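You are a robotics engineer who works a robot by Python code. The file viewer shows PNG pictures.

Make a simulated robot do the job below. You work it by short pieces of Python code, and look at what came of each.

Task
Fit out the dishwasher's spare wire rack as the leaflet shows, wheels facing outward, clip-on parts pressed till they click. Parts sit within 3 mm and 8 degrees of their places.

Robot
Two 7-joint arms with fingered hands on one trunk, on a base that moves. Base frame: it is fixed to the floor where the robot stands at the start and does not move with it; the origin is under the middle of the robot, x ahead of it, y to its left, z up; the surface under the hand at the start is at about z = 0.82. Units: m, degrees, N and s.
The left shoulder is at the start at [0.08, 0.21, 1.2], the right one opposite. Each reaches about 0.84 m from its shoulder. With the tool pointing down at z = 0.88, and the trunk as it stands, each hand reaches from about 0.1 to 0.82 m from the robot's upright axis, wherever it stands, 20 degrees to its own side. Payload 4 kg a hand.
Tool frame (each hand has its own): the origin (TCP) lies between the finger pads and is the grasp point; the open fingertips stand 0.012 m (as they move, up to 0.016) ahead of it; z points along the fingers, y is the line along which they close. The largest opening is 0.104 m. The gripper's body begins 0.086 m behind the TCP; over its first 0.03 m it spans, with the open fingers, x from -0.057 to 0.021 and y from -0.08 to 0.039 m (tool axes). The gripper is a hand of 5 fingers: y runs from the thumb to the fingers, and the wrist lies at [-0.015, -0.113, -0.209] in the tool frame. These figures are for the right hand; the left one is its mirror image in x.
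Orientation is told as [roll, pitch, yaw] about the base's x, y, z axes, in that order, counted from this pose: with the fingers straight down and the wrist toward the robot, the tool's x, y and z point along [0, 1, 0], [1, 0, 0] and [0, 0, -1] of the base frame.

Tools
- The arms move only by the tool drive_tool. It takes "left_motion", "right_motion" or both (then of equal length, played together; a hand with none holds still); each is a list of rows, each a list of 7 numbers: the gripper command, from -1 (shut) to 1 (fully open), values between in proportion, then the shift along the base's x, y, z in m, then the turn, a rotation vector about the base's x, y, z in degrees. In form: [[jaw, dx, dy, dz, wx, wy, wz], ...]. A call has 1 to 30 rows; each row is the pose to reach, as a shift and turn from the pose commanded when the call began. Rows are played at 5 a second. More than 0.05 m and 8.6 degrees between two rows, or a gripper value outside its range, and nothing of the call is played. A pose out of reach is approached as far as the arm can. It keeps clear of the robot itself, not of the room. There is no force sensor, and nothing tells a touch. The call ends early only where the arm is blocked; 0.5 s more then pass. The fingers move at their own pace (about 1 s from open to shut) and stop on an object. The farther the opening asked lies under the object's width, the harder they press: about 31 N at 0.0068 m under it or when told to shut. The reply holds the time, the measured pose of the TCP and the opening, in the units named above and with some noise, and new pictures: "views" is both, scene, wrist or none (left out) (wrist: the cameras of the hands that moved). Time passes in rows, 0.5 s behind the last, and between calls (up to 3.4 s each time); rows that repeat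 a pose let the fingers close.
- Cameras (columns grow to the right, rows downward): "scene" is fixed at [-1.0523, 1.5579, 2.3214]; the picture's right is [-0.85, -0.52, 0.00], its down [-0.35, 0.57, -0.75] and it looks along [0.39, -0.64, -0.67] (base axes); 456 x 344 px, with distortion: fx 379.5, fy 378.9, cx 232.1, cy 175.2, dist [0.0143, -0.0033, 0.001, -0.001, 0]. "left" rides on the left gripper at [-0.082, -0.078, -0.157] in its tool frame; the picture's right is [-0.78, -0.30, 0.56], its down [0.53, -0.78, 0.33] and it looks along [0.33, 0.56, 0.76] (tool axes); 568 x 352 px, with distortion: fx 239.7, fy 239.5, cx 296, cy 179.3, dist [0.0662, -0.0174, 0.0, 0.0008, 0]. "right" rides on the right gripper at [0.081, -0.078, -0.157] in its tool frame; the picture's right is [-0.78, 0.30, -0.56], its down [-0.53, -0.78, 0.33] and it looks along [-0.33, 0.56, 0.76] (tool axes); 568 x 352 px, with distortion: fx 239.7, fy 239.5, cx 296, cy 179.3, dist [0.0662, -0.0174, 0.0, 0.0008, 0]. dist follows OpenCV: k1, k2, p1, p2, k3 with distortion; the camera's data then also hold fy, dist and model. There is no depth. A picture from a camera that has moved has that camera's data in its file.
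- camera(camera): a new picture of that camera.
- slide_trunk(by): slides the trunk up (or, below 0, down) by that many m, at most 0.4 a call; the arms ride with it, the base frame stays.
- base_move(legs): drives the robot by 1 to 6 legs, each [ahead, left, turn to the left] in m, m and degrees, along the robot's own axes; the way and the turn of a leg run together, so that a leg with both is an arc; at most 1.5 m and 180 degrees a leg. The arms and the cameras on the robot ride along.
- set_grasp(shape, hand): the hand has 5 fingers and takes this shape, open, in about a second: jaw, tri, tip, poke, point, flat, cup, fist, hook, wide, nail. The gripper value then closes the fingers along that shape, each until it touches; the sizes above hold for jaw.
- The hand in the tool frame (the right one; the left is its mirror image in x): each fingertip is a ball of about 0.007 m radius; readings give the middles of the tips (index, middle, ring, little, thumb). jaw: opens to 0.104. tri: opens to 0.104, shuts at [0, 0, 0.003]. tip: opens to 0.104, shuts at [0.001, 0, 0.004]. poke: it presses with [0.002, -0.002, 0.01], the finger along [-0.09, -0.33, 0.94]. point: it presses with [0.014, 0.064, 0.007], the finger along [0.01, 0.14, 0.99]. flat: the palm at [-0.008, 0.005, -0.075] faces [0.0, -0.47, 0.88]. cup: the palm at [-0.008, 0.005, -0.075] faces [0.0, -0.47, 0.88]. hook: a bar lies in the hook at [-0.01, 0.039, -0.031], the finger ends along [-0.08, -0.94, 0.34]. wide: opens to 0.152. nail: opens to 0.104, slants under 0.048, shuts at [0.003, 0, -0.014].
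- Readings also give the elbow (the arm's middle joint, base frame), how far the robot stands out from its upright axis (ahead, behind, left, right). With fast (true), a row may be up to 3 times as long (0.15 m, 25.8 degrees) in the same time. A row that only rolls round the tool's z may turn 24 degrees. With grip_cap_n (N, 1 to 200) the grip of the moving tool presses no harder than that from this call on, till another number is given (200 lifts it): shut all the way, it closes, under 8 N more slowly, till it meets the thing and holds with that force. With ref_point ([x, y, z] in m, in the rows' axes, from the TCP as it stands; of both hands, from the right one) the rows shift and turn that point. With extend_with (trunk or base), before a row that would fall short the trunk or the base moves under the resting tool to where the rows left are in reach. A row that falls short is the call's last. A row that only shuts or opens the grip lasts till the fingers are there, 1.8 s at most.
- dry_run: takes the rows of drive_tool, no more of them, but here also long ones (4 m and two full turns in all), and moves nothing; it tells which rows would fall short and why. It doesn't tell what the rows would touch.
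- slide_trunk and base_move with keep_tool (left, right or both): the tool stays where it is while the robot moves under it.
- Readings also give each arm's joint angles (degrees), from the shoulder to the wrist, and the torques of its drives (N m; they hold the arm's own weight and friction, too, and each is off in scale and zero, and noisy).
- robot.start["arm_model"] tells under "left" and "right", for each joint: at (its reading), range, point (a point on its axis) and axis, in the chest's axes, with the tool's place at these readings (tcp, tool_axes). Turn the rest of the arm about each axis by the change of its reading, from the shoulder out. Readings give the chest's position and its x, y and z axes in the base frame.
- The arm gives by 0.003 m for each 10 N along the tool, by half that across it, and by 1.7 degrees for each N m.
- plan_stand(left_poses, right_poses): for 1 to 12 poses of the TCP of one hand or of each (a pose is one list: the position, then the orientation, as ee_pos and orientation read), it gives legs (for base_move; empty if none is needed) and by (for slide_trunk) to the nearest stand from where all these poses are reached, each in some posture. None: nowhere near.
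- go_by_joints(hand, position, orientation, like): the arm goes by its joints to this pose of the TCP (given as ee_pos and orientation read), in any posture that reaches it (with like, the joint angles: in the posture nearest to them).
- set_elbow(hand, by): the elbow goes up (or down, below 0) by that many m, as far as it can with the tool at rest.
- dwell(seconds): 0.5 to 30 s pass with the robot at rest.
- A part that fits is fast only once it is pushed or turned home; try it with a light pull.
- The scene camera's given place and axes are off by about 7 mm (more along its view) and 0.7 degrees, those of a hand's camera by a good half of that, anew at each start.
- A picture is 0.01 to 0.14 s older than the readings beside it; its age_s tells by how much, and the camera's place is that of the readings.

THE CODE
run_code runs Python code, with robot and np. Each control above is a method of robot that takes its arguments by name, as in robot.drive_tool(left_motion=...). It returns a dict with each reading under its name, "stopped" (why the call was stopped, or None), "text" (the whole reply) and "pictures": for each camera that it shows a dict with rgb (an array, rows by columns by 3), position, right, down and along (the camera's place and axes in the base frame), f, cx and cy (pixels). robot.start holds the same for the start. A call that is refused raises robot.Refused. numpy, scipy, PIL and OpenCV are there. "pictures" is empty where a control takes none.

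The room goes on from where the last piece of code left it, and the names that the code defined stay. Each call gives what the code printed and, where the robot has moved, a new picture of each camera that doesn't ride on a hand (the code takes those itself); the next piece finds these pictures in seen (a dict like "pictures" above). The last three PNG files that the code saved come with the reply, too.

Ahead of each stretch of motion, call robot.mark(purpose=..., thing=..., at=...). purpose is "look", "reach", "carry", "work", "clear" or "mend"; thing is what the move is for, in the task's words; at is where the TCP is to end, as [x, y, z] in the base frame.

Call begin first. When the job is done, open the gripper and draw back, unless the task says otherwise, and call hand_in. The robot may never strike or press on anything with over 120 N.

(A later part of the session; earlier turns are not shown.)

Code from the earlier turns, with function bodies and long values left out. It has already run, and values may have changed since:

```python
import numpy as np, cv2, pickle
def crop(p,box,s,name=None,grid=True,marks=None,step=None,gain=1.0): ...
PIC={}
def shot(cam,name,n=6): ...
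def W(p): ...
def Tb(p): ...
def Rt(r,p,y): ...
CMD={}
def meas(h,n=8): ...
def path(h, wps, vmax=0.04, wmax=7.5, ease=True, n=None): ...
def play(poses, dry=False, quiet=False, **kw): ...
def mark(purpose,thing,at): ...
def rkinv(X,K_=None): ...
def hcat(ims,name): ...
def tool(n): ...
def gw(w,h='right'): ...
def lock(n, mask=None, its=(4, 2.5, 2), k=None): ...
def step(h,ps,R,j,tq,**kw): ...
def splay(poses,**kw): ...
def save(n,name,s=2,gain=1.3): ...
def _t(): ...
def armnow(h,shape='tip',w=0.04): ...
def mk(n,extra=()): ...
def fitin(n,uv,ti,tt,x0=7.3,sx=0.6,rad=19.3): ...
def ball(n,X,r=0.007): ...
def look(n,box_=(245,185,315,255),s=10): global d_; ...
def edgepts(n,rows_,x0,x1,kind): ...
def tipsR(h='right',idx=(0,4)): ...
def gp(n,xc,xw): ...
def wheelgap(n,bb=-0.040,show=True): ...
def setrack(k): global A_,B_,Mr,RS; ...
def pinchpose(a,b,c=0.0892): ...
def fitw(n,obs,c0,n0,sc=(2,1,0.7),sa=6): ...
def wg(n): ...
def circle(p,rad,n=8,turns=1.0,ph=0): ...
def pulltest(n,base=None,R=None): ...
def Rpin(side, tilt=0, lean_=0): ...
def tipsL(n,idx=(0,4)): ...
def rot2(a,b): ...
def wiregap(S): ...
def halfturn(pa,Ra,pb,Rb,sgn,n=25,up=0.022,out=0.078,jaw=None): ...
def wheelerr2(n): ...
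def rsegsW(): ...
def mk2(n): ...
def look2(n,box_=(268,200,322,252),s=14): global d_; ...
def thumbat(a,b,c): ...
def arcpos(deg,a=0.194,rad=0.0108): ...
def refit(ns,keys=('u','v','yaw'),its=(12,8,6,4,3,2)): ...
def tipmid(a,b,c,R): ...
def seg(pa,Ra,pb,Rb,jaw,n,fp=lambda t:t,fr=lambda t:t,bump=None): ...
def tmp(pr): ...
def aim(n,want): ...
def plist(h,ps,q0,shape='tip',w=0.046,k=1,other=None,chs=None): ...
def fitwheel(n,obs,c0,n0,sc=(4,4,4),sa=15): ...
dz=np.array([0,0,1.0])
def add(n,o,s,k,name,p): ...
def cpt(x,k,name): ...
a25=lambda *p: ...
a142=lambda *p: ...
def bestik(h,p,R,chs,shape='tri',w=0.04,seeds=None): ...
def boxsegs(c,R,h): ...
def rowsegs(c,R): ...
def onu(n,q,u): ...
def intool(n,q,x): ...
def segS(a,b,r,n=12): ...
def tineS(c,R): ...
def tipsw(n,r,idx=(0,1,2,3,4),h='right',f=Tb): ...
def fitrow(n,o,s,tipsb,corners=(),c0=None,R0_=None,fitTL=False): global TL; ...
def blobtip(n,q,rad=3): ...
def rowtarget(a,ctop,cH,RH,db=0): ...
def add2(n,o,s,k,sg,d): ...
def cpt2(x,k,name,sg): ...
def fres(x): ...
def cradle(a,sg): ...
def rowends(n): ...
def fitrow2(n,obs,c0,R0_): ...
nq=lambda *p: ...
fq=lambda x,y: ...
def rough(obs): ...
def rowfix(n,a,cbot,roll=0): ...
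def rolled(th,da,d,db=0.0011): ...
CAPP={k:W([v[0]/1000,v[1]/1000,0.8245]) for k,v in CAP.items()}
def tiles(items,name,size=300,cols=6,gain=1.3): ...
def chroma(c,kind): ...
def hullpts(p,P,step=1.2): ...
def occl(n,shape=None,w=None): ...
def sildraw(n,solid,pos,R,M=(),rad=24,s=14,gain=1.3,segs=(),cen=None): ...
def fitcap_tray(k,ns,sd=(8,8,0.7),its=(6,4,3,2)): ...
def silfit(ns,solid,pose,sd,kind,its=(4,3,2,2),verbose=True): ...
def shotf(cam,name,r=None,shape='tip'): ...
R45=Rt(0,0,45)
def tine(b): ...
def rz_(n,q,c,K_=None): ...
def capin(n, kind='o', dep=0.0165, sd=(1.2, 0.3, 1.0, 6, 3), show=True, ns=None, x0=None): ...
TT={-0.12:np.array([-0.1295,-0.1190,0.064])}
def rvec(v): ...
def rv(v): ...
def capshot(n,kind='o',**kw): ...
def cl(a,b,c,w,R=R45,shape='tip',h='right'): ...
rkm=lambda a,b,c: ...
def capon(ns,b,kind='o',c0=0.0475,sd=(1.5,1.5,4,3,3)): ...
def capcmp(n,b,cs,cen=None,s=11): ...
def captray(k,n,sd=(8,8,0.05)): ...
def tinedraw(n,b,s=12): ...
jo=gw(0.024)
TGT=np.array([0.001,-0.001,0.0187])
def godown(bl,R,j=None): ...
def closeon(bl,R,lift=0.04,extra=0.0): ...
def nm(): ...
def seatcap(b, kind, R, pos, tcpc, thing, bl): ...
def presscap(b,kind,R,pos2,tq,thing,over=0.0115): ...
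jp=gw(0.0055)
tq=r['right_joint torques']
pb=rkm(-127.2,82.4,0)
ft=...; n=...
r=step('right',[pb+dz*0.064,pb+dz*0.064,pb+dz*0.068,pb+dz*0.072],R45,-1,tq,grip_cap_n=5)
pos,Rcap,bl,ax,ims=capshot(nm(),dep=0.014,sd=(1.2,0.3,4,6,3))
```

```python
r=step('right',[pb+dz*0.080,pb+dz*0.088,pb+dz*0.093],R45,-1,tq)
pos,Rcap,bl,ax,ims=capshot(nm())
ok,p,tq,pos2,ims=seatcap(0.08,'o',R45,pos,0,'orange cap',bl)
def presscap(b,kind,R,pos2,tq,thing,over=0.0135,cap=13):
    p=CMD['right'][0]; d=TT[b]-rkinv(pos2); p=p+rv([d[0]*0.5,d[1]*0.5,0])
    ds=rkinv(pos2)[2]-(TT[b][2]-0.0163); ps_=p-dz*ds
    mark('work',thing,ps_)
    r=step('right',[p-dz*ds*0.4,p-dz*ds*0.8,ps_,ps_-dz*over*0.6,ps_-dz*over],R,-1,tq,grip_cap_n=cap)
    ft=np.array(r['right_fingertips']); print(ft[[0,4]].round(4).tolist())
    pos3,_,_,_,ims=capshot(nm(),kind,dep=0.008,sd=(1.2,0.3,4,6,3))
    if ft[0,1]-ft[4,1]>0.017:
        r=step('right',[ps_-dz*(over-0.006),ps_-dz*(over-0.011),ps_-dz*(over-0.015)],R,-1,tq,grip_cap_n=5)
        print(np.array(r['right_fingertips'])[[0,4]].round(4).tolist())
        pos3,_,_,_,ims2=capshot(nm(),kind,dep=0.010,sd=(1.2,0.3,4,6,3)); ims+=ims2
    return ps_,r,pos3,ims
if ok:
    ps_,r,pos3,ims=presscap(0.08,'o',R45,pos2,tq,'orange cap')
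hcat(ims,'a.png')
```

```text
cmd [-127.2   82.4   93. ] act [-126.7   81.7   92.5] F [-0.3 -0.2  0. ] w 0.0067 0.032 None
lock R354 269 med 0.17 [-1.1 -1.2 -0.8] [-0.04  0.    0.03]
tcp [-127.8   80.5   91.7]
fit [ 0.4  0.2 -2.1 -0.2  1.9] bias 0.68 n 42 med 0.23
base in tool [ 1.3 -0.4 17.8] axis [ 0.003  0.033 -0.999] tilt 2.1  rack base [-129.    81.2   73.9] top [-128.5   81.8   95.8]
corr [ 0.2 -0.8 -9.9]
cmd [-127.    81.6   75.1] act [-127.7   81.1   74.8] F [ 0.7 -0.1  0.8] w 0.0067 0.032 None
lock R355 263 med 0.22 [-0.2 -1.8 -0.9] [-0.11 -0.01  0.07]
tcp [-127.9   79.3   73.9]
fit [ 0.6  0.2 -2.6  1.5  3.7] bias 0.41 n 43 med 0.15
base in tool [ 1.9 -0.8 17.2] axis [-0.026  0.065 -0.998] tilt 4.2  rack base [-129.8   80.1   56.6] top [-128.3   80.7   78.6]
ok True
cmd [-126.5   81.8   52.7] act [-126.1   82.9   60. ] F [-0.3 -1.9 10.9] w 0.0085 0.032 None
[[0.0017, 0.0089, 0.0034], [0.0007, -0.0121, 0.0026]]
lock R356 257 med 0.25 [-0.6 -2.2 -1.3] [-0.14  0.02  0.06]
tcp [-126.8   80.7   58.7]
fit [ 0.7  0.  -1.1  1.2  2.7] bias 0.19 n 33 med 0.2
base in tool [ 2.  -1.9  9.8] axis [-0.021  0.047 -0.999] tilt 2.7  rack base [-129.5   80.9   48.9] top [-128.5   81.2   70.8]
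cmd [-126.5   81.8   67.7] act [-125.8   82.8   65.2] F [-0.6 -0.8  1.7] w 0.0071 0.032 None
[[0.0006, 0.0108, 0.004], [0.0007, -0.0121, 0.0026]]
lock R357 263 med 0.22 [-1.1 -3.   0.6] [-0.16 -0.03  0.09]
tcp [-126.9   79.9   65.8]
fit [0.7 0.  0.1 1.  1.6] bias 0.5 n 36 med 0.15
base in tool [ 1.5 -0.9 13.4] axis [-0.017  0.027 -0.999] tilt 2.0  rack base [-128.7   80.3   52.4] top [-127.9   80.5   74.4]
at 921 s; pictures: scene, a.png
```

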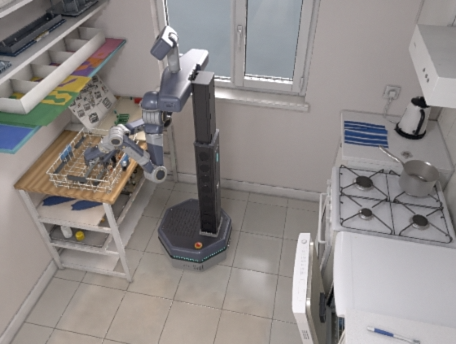

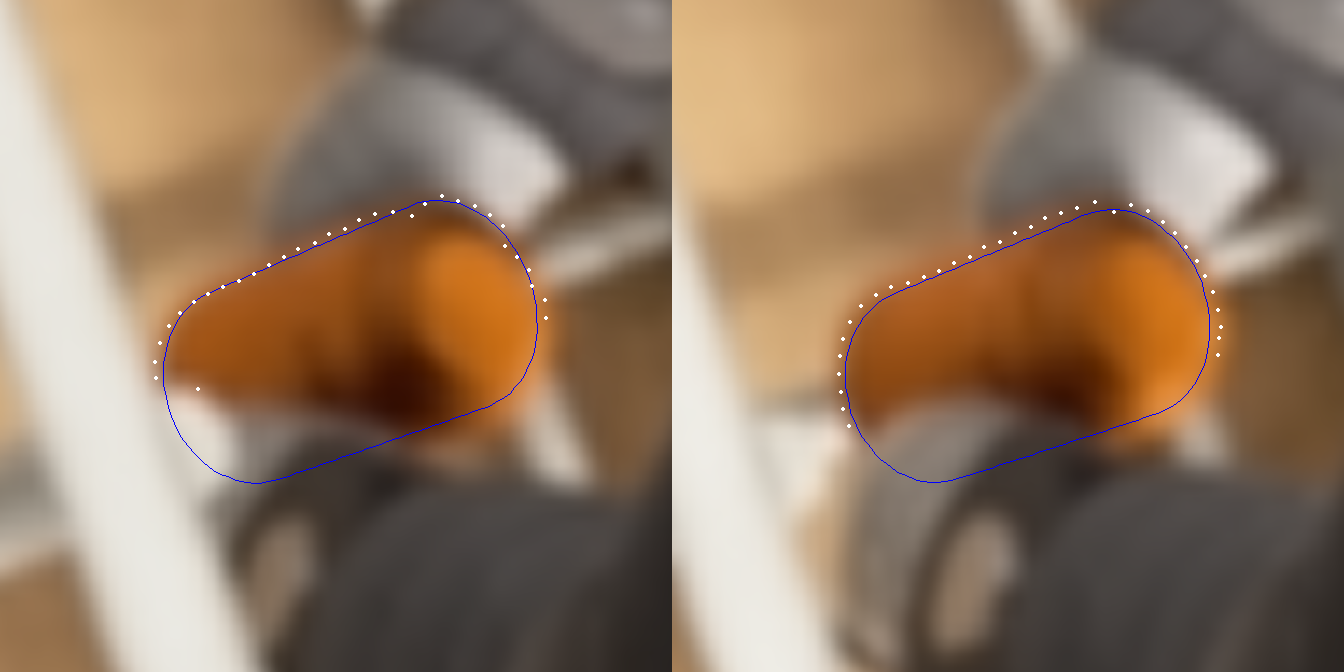

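```python
pb=rkm(-126.3,82.4,0)
r=play({'right':[(pb+dz*0.062,R45,-1),(pb+dz*0.062,R45,gw(0.017)),(pb+dz*0.068,R45,gw(0.017)),(pb+dz*0.069,R45,-1),(pb+dz*0.069,R45,-1)]},grip_cap_n=5,quiet=True)
tq=r['right_joint torques']; print(np.array(r['right_fingertips'])[[0,4]].round(4).tolist())
pos,Rcap,bl,ax,ims=capshot(nm(),sd=(1.2,0.3,3,6,3))
hcat(ims,'a.png')
```

```text
[[0.0014, 0.0098, 0.0043], [0.0007, -0.0121, 0.0026]]
lock R358 266 med 0.21 [-0.1 -1.7 -1.5] [-0.09 -0.01  0.08]
tcp [-126.6   80.5   65.8]
fit [ 0.8  0.1 -2.9  2.6  3.2] bias 0.1 n 39 med 0.1
base in tool [ 2.5 -1.8 17. ] axis [-0.046  0.056 -0.997] tilt 4.4  rack base [-129.7   80.9   48.8] top [-128.    81.1   70.8]
at 924 s; pictures: scene, a.png
```

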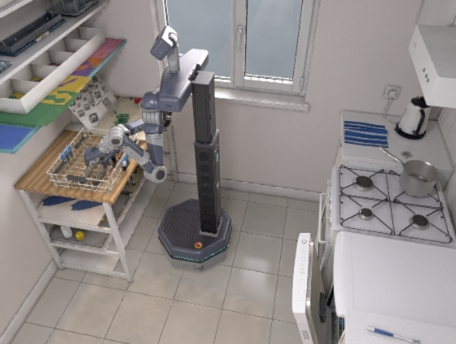

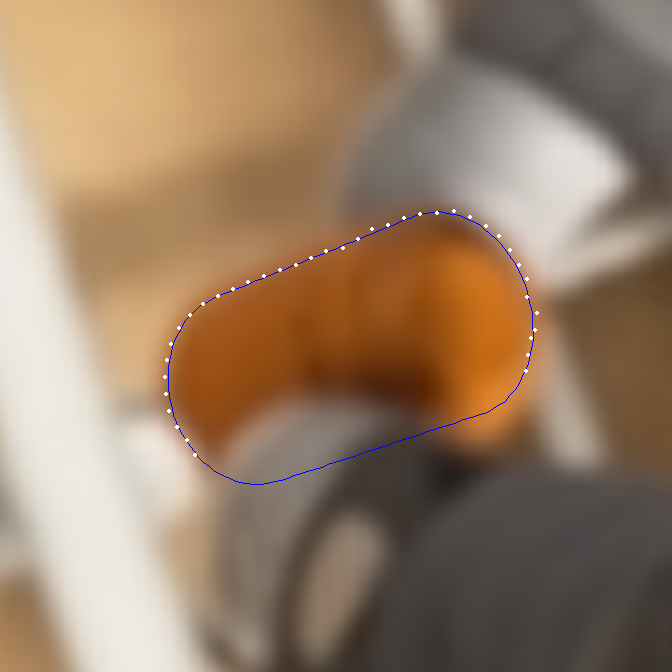

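```python
r=step('right',[pb+dz*0.068,pb+dz*0.066,pb+dz*0.058,pb+dz*0.050],R45,-1,tq,grip_cap_n=19)
ft=np.array(r['right_fingertips']); print(ft[[0,4]].round(4).tolist())
pos,Rcap,bl,ax,ims=capshot(nm(),dep=0.008,sd=(1.2,0.3,4,6,3))
if ft[0,1]-ft[4,1]>0.016:
    r=step('right',[pb+dz*0.058,pb+dz*0.064,pb+dz*0.069],R45,-1,tq,grip_cap_n=5)
    print(np.array(r['right_fingertips'])[[0,4]].round(4).tolist())
    pos,Rcap,bl,ax,ims2=capshot(nm(),dep=0.010,sd=(1.2,0.3,4,6,3)); ims+=ims2
hcat(ims,'a.png')
```

```text
cmd [-126.3   82.4   50. ] act [-125.7   84.    61.3] F [-0.7 -1.8 15.5] w 0.0037 0.032 None
[[0.001, 0.0082, 0.0037], [-0.0008, -0.0124, 0.0033]]
lock R359 261 med 0.22 [-0.6 -2.4 -1. ] [-0.11  0.01  0.13]
tcp [-126.4   81.5   60.3]
fit [1.1 0.  0.6 0.4 3.3] bias 0.35 n 32 med 0.2
base in tool [ 1.2 -2.6 12. ] axis [-0.007  0.057 -0.998] tilt 2.7  rack base [-129.1   80.8   48.3] top [-128.2   81.3   70.2]
cmd [-126.3   82.4   69. ] act [-126.6   83.2   68.1] F [0.2 0.5 2.8] w 0.0044 0.032 None
[[0.0016, 0.0112, 0.0052], [0.0012, -0.0115, 0.0024]]
lock R360 265 med 0.23 [-1.  -2.8 -0.4] [-0.12  0.02 -0.07]
tcp [-127.6   80.4   67.7]
fit [ 0.7  0.   0.1  2.1 10.9] bias -0.21 n 45 med 0.22
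base in tool [ 2.5 -2.  13.7] axis [-0.037  0.189 -0.981] tilt 11.3  rack base [-130.9   80.7   54. ] top [-127.2   83.    75.6]
at 927 s; pictures: scene, a.png
```

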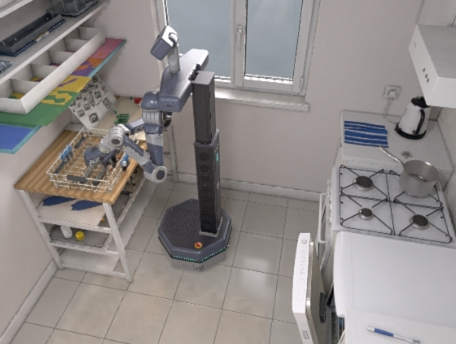

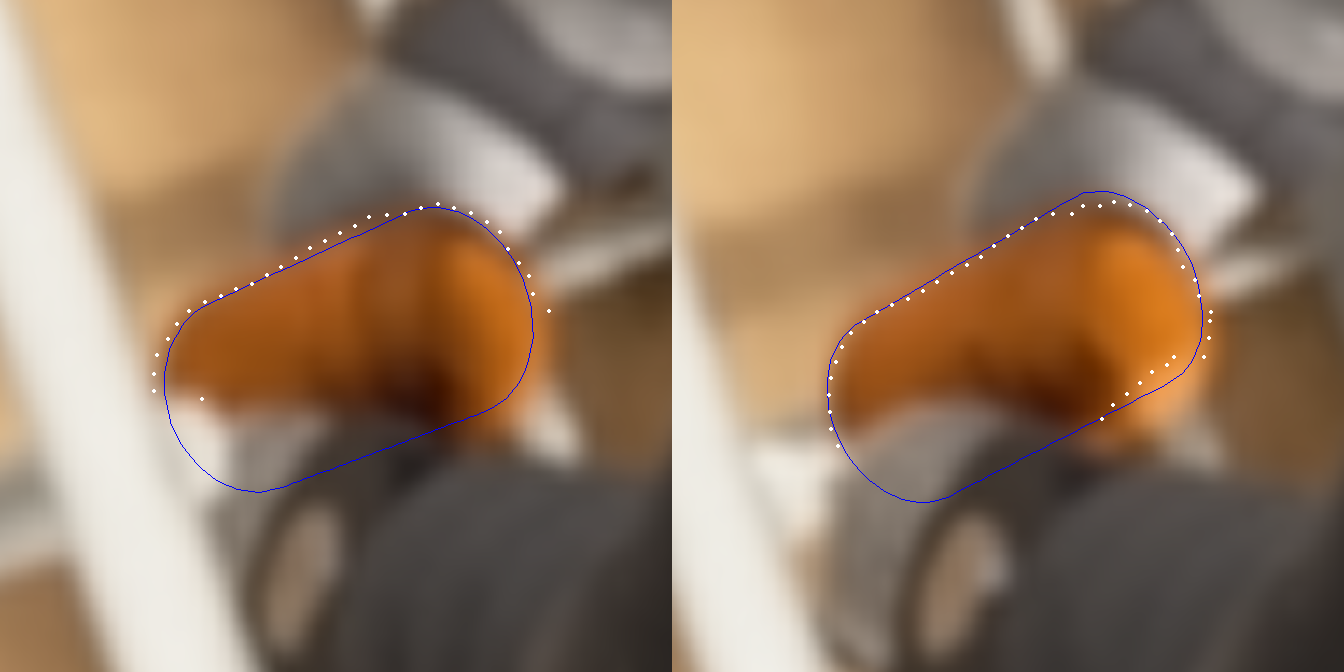

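```python
r=step('right',[pb+dz*0.078,pb+dz*0.088,pb+dz*0.094],R45,-1,tq,grip_cap_n=4)
pos,Rcap,bl,ax,ims=capshot(nm(),dep=0.011,sd=(1.2,0.3,3,6,3))
ok,p,tq,pos2,ims=seatcap(0.08,'o',R45,pos,0,'orange cap',bl)
hcat(ims,'a.png')
```

```text
cmd [-126.3   82.4   94. ] act [-127.4   83.2   92.8] F [0.3 0.8 2.9] w 0.0029 0.032 None
lock R361 273 med 0.2 [-0.9 -2.7 -0.5] [-0.19 -0.07  0.05]
tcp [-128.4   80.5   92.3]
fit [-0.6 -0.  -1.1 -1.9  2.2] bias 1.03 n 36 med 0.12
base in tool [ 0.5 -1.  14.6] axis [ 0.034  0.039 -0.999] tilt 3.0  rack base [-129.4   80.2   77.7] top [-129.3   81.3   99.7]
corr [  0.6   0.2 -13.7]
cmd [-125.7   82.6   72.3] act [-126.6   83.8   70. ] F [ 0.1 -0.1  0.5] w 0.0029 0.032 None
lock R362 260 med 0.23 [-0.9 -3.4 -0.2] [-0.21  0.02  0.01]
tcp [-127.6   80.4   69.8]
fit [ 0.   0.1 -6.8  1.3  6. ] bias 0.36 n 40 med 0.16
base in tool [ 1.2 -1.5 14.4] axis [-0.022  0.105 -0.994] tilt 6.4  rack base [-129.5   80.2   55.4] top [-127.4   81.4   77.2]
ok True
at 929 s; pictures: scene, a.png
```

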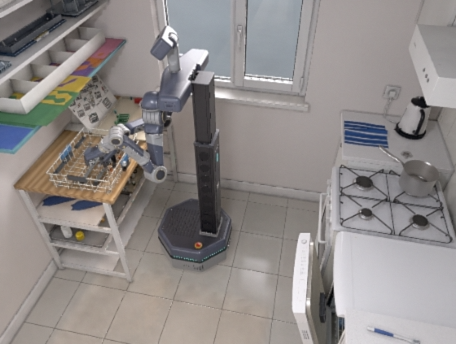

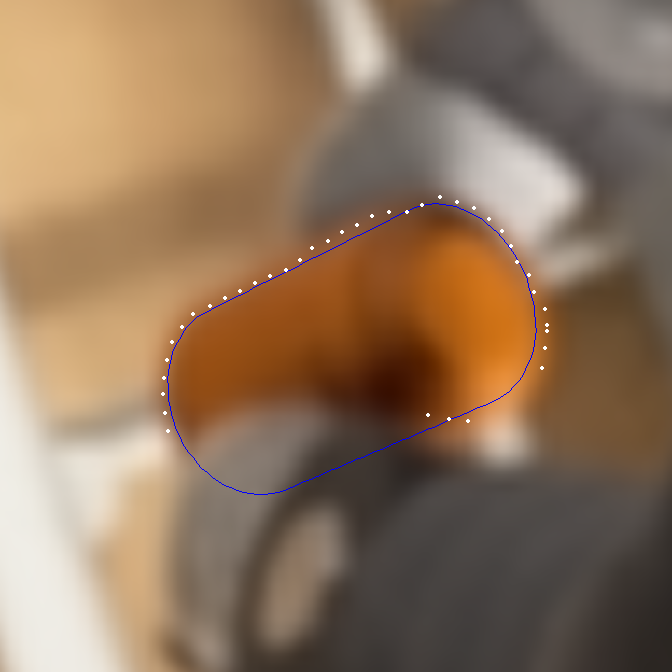

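```python
pb=rkm(-125.9,82.5,0)
mark('work','orange cap',pb+dz*0.063)
r=step('right',[pb+dz*0.069,pb+dz*0.066,pb+dz*0.064,pb+dz*0.058,pb+dz*0.052],R45,-1,tq,grip_cap_n=13)
ft=np.array(r['right_fingertips']); print(ft[[0,4]].round(4).tolist())
pos,Rcap,bl,ax,ims=capshot(nm(),dep=0.008,sd=(1.2,0.3,4,6,3))
zc=rkinv(meas('right',6)[0])[2]
r=step('right',[pb+dz*(zc-0.003),pb+dz*zc],R45,-1,tq)
r=step('right',[pb+dz*zc,pb+dz*zc],R45,-1,tq,grip_cap_n=2)
pos,Rcap,bl,ax,ims2=capshot(nm(),dep=0.008,sd=(1.2,0.3,4,6,3)); ims+=ims2
for k in (0.003,0.006,0.009):
    r=step('right',[pb+dz*(zc+k)],R45,-1,tq)
    pos,Rcap,bl,ax,ims2=capshot(nm(),dep=0.010,sd=(1.2,0.3,4,6,3))
    if rkinv(pos)[2]>0.0505: break
hcat(ims[1:]+ims2,'a.png')
```

```text
cmd [-125.9   82.5   52. ] act [-127.6   86.3   55.1] F [-1.6  1.6  6.6] w 0.0053 0.032 None
[[0.0021, 0.0044, 0.002], [-0.0064, -0.0127, 0.0013]]
lock R363 257 med 0.26 [-0.8 -2.9  0.1] [-0.17  0.04  0.16]
tcp [-128.5   83.5   55.3]
fit [ 1.   0.1 -5.3 -6.6  0.8] bias 0.15 n 18 med 0.29
base in tool [-1.4 -4.1  4.3] axis [ 0.114  0.014 -0.993] tilt 6.5  rack base [-130.5   79.6   51. ] top [-132.    81.6   72.8]
cmd [-125.9   82.5   55.1] act [-125.1   81.7   55.2] F [ 0.2 -1.   2.4] w 0.0036 0.032 None
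cmd [-125.9   82.5   55.1] act [-125.9   82.    55.9] F [-0.8 -2.4  3.2] w 0.0062 0.032 None
lock R364 265 med 0.22 [-0.9 -2.9 -1.4] [-0.06  0.06  0.09]
tcp [-126.9   79.1   54.5]
fit [ 2.5  0.1 -8.9 -1.6 -0.2] bias 0.32 n 34 med 0.11
base in tool [ 3.8 -1.5  3. ] axis [ 0.028 -0.004 -1.   ] tilt 1.6  rack base [-130.6   80.8   51.5] top [-131.    81.3   73.5]
cmd [-125.9   82.5   58.1] act [-126.5   81.    58.2] F [ 0.3 -1.1 -1.3] w 0.0054 0.032 None
lock R365 270 med 0.23 [-0.8 -1.6 -2.3] [-0.12 -0.04  0.17]
tcp [-127.4   79.4   55.9]
fit [ 2.6  0.1 -9.7 -1.5 -1.5] bias 0.38 n 33 med 0.32
base in tool [ 3.3 -1.5  4.1] axis [ 0.025 -0.026 -0.999] tilt 1.8  rack base [-130.8   80.8   51.8] top [-131.5   80.9   73.8]
at 933 s; pictures: scene, a.png
```

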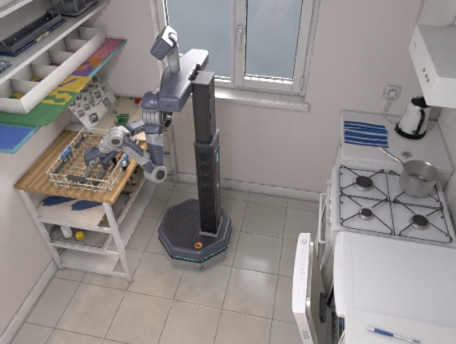

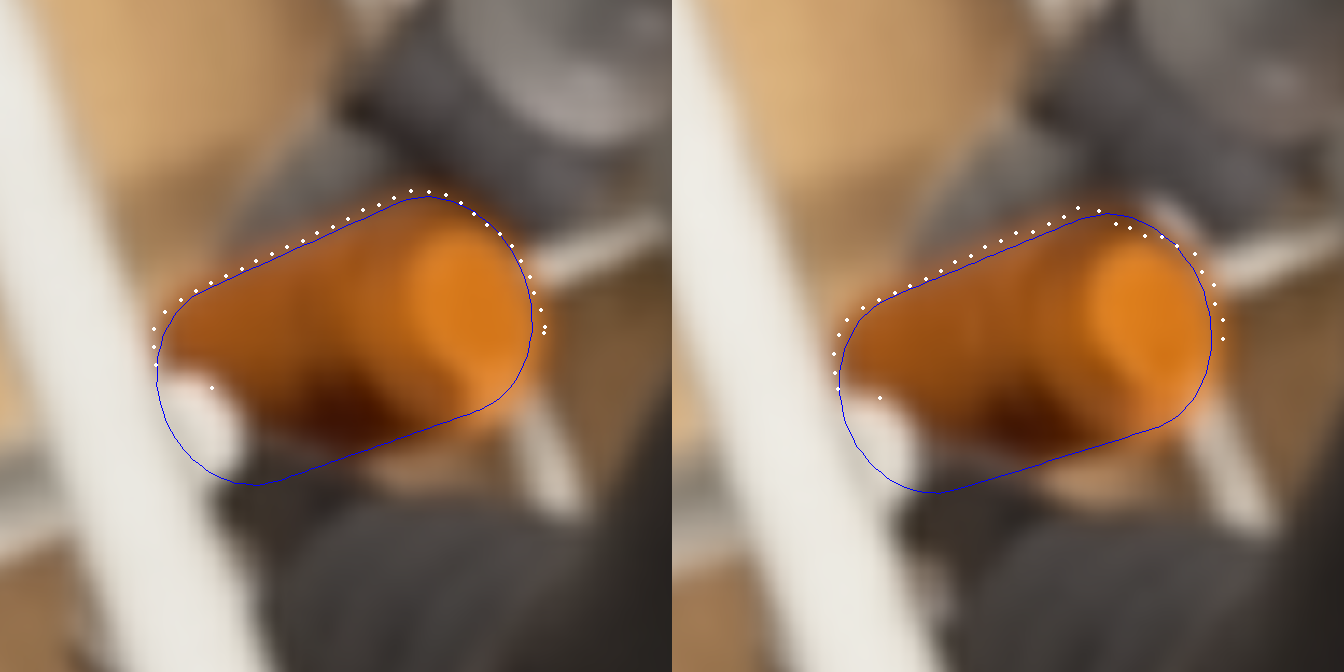

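```python
TT[0.08]=np.array([-0.1288,0.0806,0.064])
for n in ['R346','R347','R348','R349','R352','R353','R356','R357','R358','R359','R360','R363','R364','R365']:
    print(n,(rkinv(tool(n)[0])*1000).round(1),end=' ')
    import io,contextlib
    with contextlib.redirect_stdout(io.StringIO()):
        pos_,_=capon([n],0.08,sd=(0.2,0.2,6,1.5,1.5),c0=0.049)
    print((rkinv(pos_)*1000).round(1), 'rel',((rkinv(tool(n)[0])-rkinv(pos_))[2]*1000).round(1))
for n,b in [('R332',-0.04),('R333',-0.04),('R334',-0.04),('R335',-0.04),('R318',-0.12),('R336',-0.12),('R337',-0.12),('R338',-0.12),('R339',-0.12),('R340',-0.12)]:
    print(n,(rkinv(tool(n)[0])*1000).round(1),end=' ')
    with contextlib.redirect_stdout(io.StringIO()):
        pos_,_=capon([n],b,sd=(0.2,0.2,6,1.5,1.5),c0=0.049)
    print((rkinv(pos_)*1000).round(1), 'rel',((rkinv(tool(n)[0])-rkinv(pos_))[2]*1000).round(1))
```

```text
R346 [-127.    81.2   59.5] [-128.8   80.7   48.3] rel 11.2
R347 [-127.4   81.9   68.1] [-128.8   80.7   53.6] rel 14.5
R348 [-126.5   81.6   57.1] [-128.8   80.7   48.7] rel 8.4
R349 [-126.7   80.7   65.1] [-128.8   80.6   54.8] rel 10.3
R352 [-127.6   80.5   65.6] [-128.8   80.7   48.5] rel 17.1
R353 [-128.2   80.9   71. ] [-128.8   80.7   53.2] rel 17.8
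R356 [-126.8   80.7   58.7] [-128.8   80.8   48.7] rel 10.0
R357 [-126.9   79.9   65.8] [-128.8   80.5   53. ] rel 12.8
R358 [-126.6   80.5   65.8] [-128.8   80.7   48.2] rel 17.7
R359 [-126.4   81.5   60.3] [-128.8   80.6   48.1] rel 12.2
R360 [-127.6   80.4   67.7] [-128.8   80.7   51.9] rel 15.8
R363 [-128.5   83.5   55.3] [-128.8   80.5   47.7] rel 7.6
R364 [-126.9   79.1   54.5] [-128.8   80.8   48.9] rel 5.5
R365 [-127.4   79.4   55.9] [-128.8   80.7   48.7] rel 7.1
R332 [-126.4  -38.6   63.2] [-128.8  -38.9   48.7] rel 14.5
R333 [-126.5  -39.5   72.1] [-128.8  -39.4   55. ] rel 17.1
R334 [-126.4  -38.4   58.5] [-128.8  -39.    48.3] rel 10.2
R335 [-127.2  -38.9   62.1] [-128.8  -38.9   48.5] rel 13.7
R318 [-126.7 -118.6   63. ] [-128.8 -118.7   48.8] rel 14.2
R336 [-127.2 -120.6   66.3] [-128.8 -118.8   49.1] rel 17.1
R337 [-126.4 -118.4   62.6] [-128.8 -118.7   49.1] rel 13.5
R338 [-127.  -117.8   70. ] [-128.8 -118.7   55.3] rel 14.8
R339 [-125.3 -118.3   57.5] [-128.8 -118.8   48.6] rel 8.9
R340 [-126.2 -118.5   61.7] [-128.8 -118.8   48.6] rel 13.0
at 933 s; pictures: none, as the robot has not moved
```

```python
def capz(n,b,kind='o'):
    shotf('right',n)
    with contextlib.redirect_stdout(io.StringIO()):
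        lock(n,mk(n),its=(5,3,2,2))
        pos_,ims=capon([n],b,kind,sd=(0.2,0.2,6,1.5,1.5),c0=TT[b][2]-0.015)
    t_=rkinv(tool(n)[0]); c_=rkinv(pos_)
    print(n,'tcp',(t_*1000).round(1),'cap base',(c_[2]*1000).round(1),'in',((TT[b][2]-c_[2])*1000).round(1),'rel',((t_-c_)[2]*1000).round(1))
    return c_[2],ims
pb=rkm(-126.3,82.6,0)
r=play({'right':[(pb+dz*0.057,R45,gw(0.018)),(pb+dz*0.060,R45,gw(0.018)),(pb+dz*0.065,R45,gw(0.018)),(pb+dz*0.065,R45,-1),(pb+dz*0.065,R45,-1)]},grip_cap_n=2,quiet=True)
tq=r['right_joint torques']; print(np.array(r['right_fingertips'])[[0,4]].round(4).tolist(), r['right_grip_width'])
c_,ims=capz(nm(),0.08)
for k in (0.068,0.071):
    r=step('right',[pb+dz*k],R45,-1,tq)
    c_,ims2=capz(nm(),0.08); ims+=ims2
    if c_>0.0505: break
hcat(ims,'a.png')
```

```text
[[0.0012, 0.0115, 0.004], [0.0005, -0.0128, 0.0029]] 0.0082
R366 tcp [-128.    80.4   63.1] cap base 48.7 in 15.3 rel 14.4
cmd [-126.3   82.6   68. ] act [-128.2   82.    64.5] F [ 0.1  0.9 -2.9] w 0.0078 0.032 None
R367 tcp [-128.1   80.1   64.8] cap base 48.5 in 15.5 rel 16.2
cmd [-126.3   82.6   71. ] act [-126.3   81.8   68.8] F [ 0.4  1.1 -4.8] w 0.0077 0.032 None
R368 tcp [-127.9   79.7   67.1] cap base 48.7 in 15.3 rel 18.5
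at 936 s; pictures: scene, a.png
```

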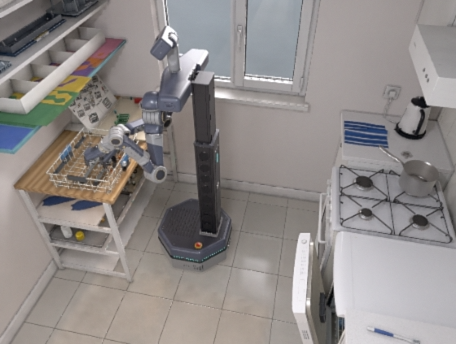

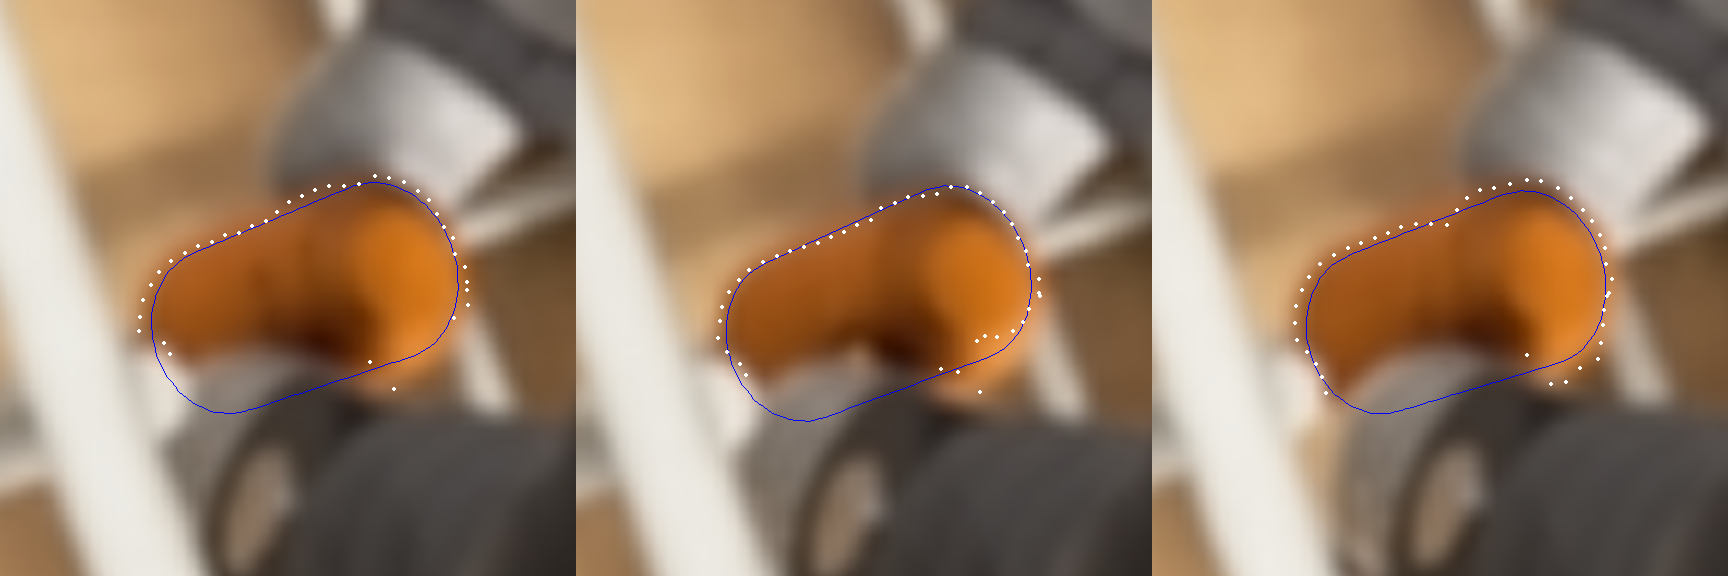

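```python
Rg=Rt(0,0,-10); pc_=CAPP['o4']+W([-0.002,0.002,0]); print(Tb(pc_))
ph=pc_+dz*0.0475-Rg@np.array([0.001,-0.001,0])
mark('clear','orange cap',pb+dz*0.105)
r=play({'right':[(pb+dz*0.068,R45,jo),(pb+dz*0.074,R45,jo)]},quiet=True)
wps=[(pb+dz*0.105,R45,jo),(rkm(-124,65,150),Rt(0,0,42),jo),(W([0.57,0.10,0.975]),Rt(0,0,24),gw(0.028)),(W([0.655,-0.27,0.95]),Rt(0,0,-2),gw(0.028)),(ph+dz*0.04,Rg,gw(0.028)),(ph,Rg,gw(0.028))]
ps=path('right',wps,vmax=0.048)
q=plist('right',ps,r['right_joint angles'],'tip',0.026,3,armnow('left'))
plist('right',[(ph-dz*0.028,Rg)],q,'tip',0.024,1)
```

```text
[ 0.68121602 -0.37465294  0.8245    ]
0 [-126.   83.   97.] room 0.267 tab 0.087 rackH -0.008 wireH 16.700 rackA 0.104 oth 0.143 e 0.000 [-41.  33. -23.  74.   1. -70.  19.]
3 [-117.  -17.  151.] room 0.236 tab 0.141 rackH 0.026 wireH 47.100 rackA 0.117 oth 0.164 e 0.001 [-32.  26. -19.  96.  -1. -85.  16.]
6 [-105. -155.  154.] room 0.226 tab 0.143 rackH 0.028 wireH 56.700 rackA 0.145 oth 0.259 e 0.001 [-20.  13. -11. 112.  -0. -88.   4.]
9 [ -83. -292.  148.] room 0.217 tab 0.138 rackH 0.063 wireH 71.800 rackA 0.171 oth 0.359 e 0.001 [ -5.   8.   1. 116.   8. -88. -11.]
12 [ -56. -428.  139.] room 0.206 tab 0.129 rackH 0.194 wireH 89.700 rackA 0.184 oth 0.363 e 0.001 [  9.  15.  11. 107.  14. -88. -25.]
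15 [ -29. -564.  130.] room 0.163 tab 0.119 rackH 0.287 wireH 111.400 rackA 0.183 oth 0.379 e 0.001 [ 23.  27.  17.  89.  14. -85. -35.]
18 [  -3. -676.   75.] room 0.068 tab 0.064 rackH 0.356 wireH 118.800 rackA 0.214 oth 0.399 e 0.002 [ 33.  38.  19.  61.  12. -69. -41.]
19 [  -3. -676.   52.] room 0.068 tab 0.041 rackH 0.349 wireH 100.400 rackA 0.213 oth 0.398 e 0.000 [ 33.  37.  19.  58.  13. -65. -43.]
0 [  -3. -676.   24.] room 0.065 tab 0.013 rackH 0.343 wireH 80.200 rackA 0.213  e 0.000 [ 33.  37.  19.  53.  14. -60. -45.]
at 937 s; pictures: scene
```

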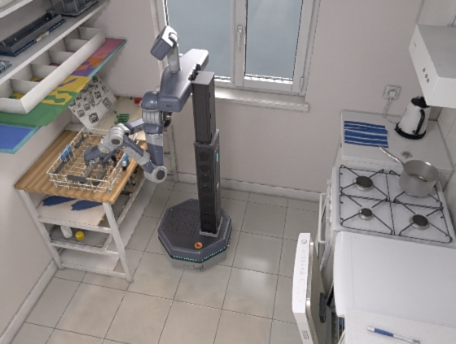

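```python
mark('reach','orange cap',ph-dz*0.028)
r=splay({'right':ps},grip_cap_n=4)
n=nm(); shotf('right',n); print(n,Tb(tool(n)[0]))
CAPP['o4']=pc_
pos,bl,ims=captray('o4',n)
save(n,'b.png',gain=1.2)
hcat(ims,'a.png')
```

```text
t 941.9 stopped None base [0.0891, 0.1844, 19.6] chest [0.0922, 0.1885, 1.292]
  right uvz [ 0.6835 -0.3776  0.8723] ori [ -0.1   0.3 -10.2] err [ 1.4 -1.8  0.3] [-0.   0.3 -0.2] w 0.0302 elb [ 0.372 -0.145  1.041] 
    q [32.7, 37.3, 18.9, 58.2, 12.8, -65.4, -43.0] tq [0.67, 14.36, -1.8, 4.48, 0.39, 0.33, 0.2]
R369 [ 0.68257309 -0.37666331  0.8725288 ]
fit [-0.2 -0.6  0. ] bias 0.39 n 51 med 0.16
o4 [ 681.1 -375.3  824.5]
in tool [ 1.2 -1.7 48. ]
at 942 s; pictures: scene, b.png, a.png
```

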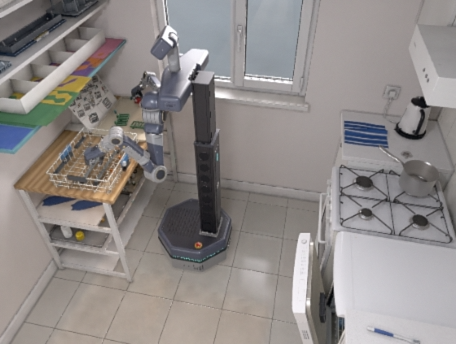

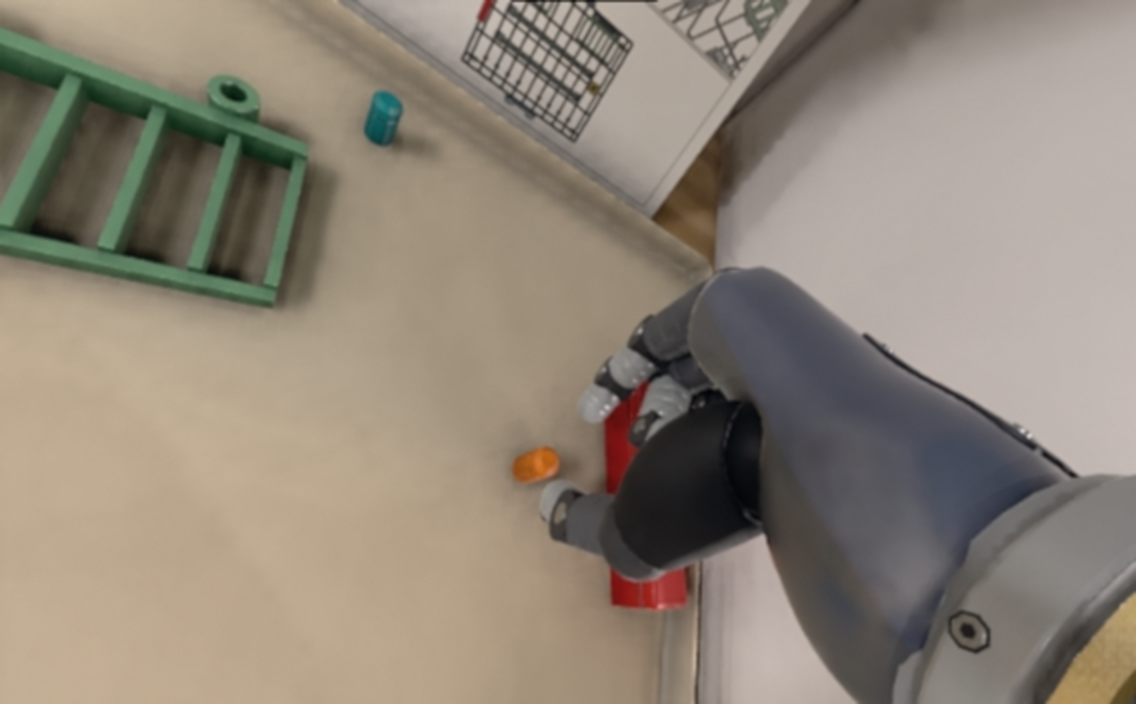

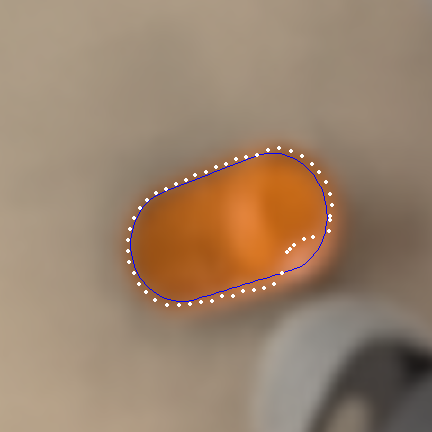

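```python
CAPP['o4']=pos
pg,r=godown(bl,Rg)
n=nm(); shotf('right',n); print(n,Tb(tool(n)[0]))
pos,bl,ims=captray('o4',n)
if np.abs(bl-TGT).max()<0.004:
    pt=tine(0.16); mark('carry','orange cap',pt+dz*0.002)
    pg,r=closeon(bl-np.array([0.0002,0,0]),Rg)
    n=nm(); shotf('right',n)
    pos,Rcap,bl,ax,ims2=capin(n); ims+=ims2+[crop(PIC[n],(265,200,310,250),9,grid=True)]
hcat(ims,'a.png')
TT[0.16]=np.array([-0.1288,0.1604,0.064])
p1=rkm(-126.3,162.8,90)
wps=[(pg+dz*0.09+W([-0.01,0.03,0]),Rg,-1),(W([0.62,-0.02,0.985]),Rt(0,0,15),-1),(W([0.56,0.25,0.985]),Rt(0,0,35),-1),(p1+dz*0.075,R45,-1),(p1+dz*0.012,R45,-1)]
ps=path('right',wps,vmax=0.047)+[(p1,R45,-1)]
q=plist('right',ps,r['right_joint angles'],'tip',0.012,3,armnow('left'))
plist('right',[(pt+dz*z,R45) for z in (0.0,-0.006)],q,'tip',0.012,1,armnow('left'))
```

```text
R370 [ 0.68139946 -0.37742843  0.84187669]
fit [-0.  -0.7  0. ] bias 0.34 n 58 med 0.23
o4 [ 681.1 -376.   824.5]
in tool [ 1.4 -0.6 17.4]
[[0.0001, 0.0122, 0.0041], [-0.0006, -0.0116, 0.0035]] 0.0089
fit [ 3.1  0.3 -2.7  2.4  6.8] bias -0.42 n 42 med 0.27
base in tool [ 3.4 -1.1 17.5] axis [-0.042  0.119 -0.992] tilt 7.3  rack base [  -4.1 -672.2   45.6] top [  -1.7 -673.6   67.4]
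0 [  -7. -664.   83.] room 0.080 tab 0.072 rackH 0.347 wireH 123.400 rackA 0.209 oth 0.395 e 0.000 [ 31.  36.  18.  66.  12. -71. -39.]
3 [ -25. -550.  129.] room 0.175 tab 0.118 rackH 0.273 wireH 121.000 rackA 0.184 oth 0.377 e 0.001 [ 22.  26.  14.  90.  13. -84. -31.]
6 [ -42. -418.  149.] room 0.190 tab 0.139 rackH 0.187 wireH 112.400 rackA 0.180 oth 0.365 e 0.001 [ 10.  17.   7. 106.  12. -89. -21.]
9 [ -61. -285.  165.] room 0.190 tab 0.154 rackH 0.067 wireH 104.200 rackA 0.161 oth 0.360 e 0.001 [ -3.  15.  -3. 113.   7. -91.  -9.]
12 [ -87. -153.  165.] room 0.206 tab 0.154 rackH 0.039 wireH 83.000 rackA 0.136 oth 0.268 e 0.001 [-17.  17. -13. 109.   1. -90.   4.]
15 [-110.  -20.  165.] room 0.221 tab 0.154 rackH 0.039 wireH 65.700 rackA 0.115 oth 0.160 e 0.001 [-32.  28. -19.  96.  -1. -87.  15.]
18 [-122.  114.  165.] room 0.231 tab 0.154 rackH 0.039 wireH 57.900 rackA 0.115 oth 0.070 e 0.002 [-46.  44. -21.  71.   0. -78.  23.]
21 [-126.  163.  102.] room 0.267 tab 0.091 rackH -0.008 wireH 22.700 rackA 0.123 oth 0.073 e 0.001 [-51.  47. -21.  53.   0. -64.  26.]
22 [-126.  163.   90.] room 0.272 tab 0.079 rackH -0.009 wireH 19.800 rackA 0.119 oth 0.077 e 0.000 [-51.  46. -22.  52.  -0. -62.  27.]
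0 [-129.  160.   64.] room 0.286 tab 0.053 rackH -0.014 wireH 8.500 rackA 0.105 oth 0.091 e 0.000 [-51.  44. -22.  49.  -1. -58.  28.]
1 [-129.  160.   58.] room 0.288 tab 0.047 rackH -0.014 wireH 6.100 rackA 0.100 oth 0.093 e 0.000 [-51.  44. -22.  48.  -1. -57.  28.]
at 945 s; pictures: scene, a.png
```

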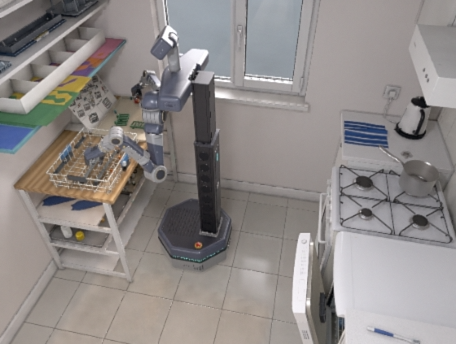

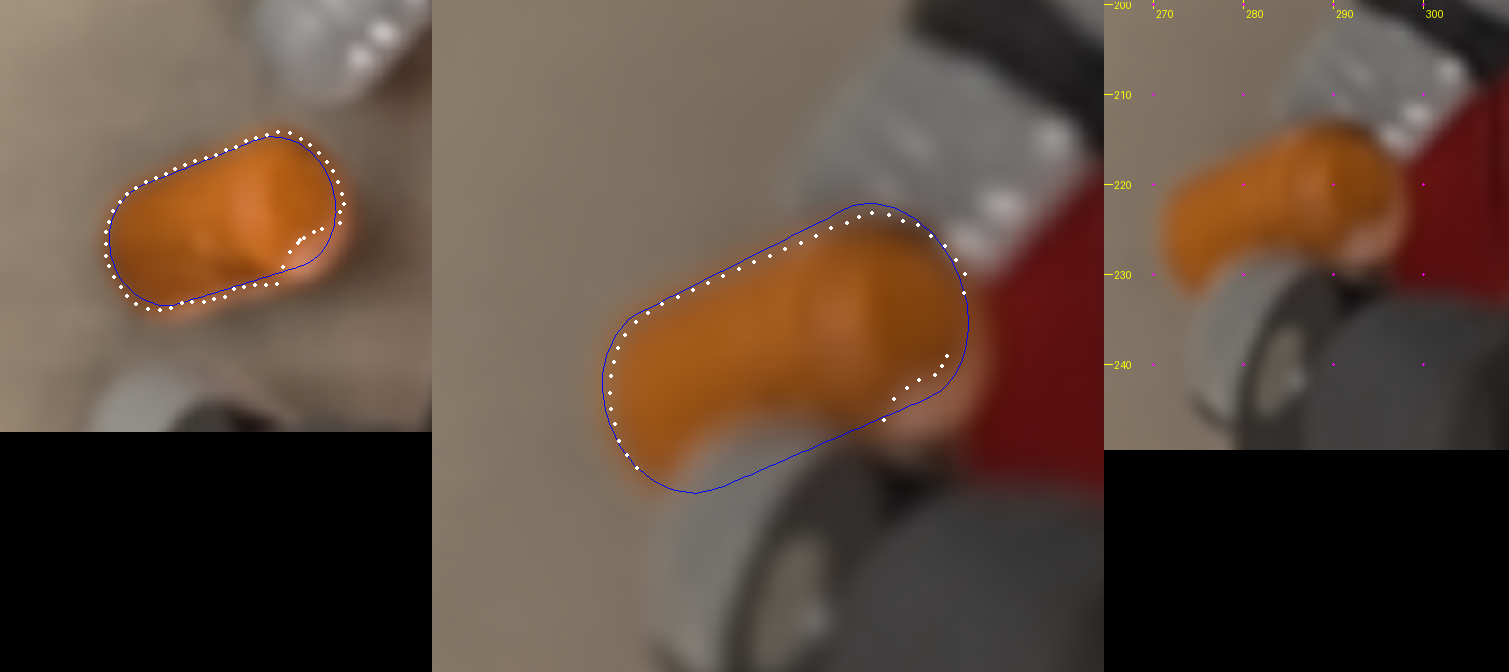

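```python
r=splay({'right':ps},grip_cap_n=3)
print(np.array(r['right_fingertips'])[[0,4]].round(4).tolist())
n=nm(); pos,Rcap,bl,ax,ims=capshot(n)
shot('left','L213')
hcat(ims+[tinedraw(n,0.16,10)],'a.png')
crop(PIC['L213'],(418,150,568,290),6,'b.png',grid=False,gain=0.9)
```

```text
t 951.0 stopped None base [0.0891, 0.1844, 19.6] chest [0.0906, 0.1903, 1.2933]
  right uvz [0.5339 0.4591 0.9091] ori [-0.1  0.  44.8] err [-0.9 -0.3 -1.3] [-0.1 -0.1 -0.2] w 0.0069 elb [0.362 0.087 1.07 ] 
    q [-50.3, 45.4, -23.1, 53.3, 0.0, -62.4, 27.4] tq [0.83, 15.35, 0.48, 4.47, -0.44, 0.38, 0.16]
[[0.0001, 0.0122, 0.0041], [-0.0005, -0.0116, 0.002]]
lock R372 121 med 0.18 [-1.1 -1.7 -0.3] [-0.13 -0.02  0.12]
tcp [-127.9  161.4   87.8]
fit [ 1.9  0.2 -1.1 -0.2  1.8] bias 1.0 n 43 med 0.14
base in tool [ 1.6 -0.  18.4] axis [ 0.004  0.032 -0.999] tilt 1.8  rack base [-129.   162.5   69.4] top [-128.6  163.1   91.4]
at 951 s; pictures: scene, a.png, b.png
```

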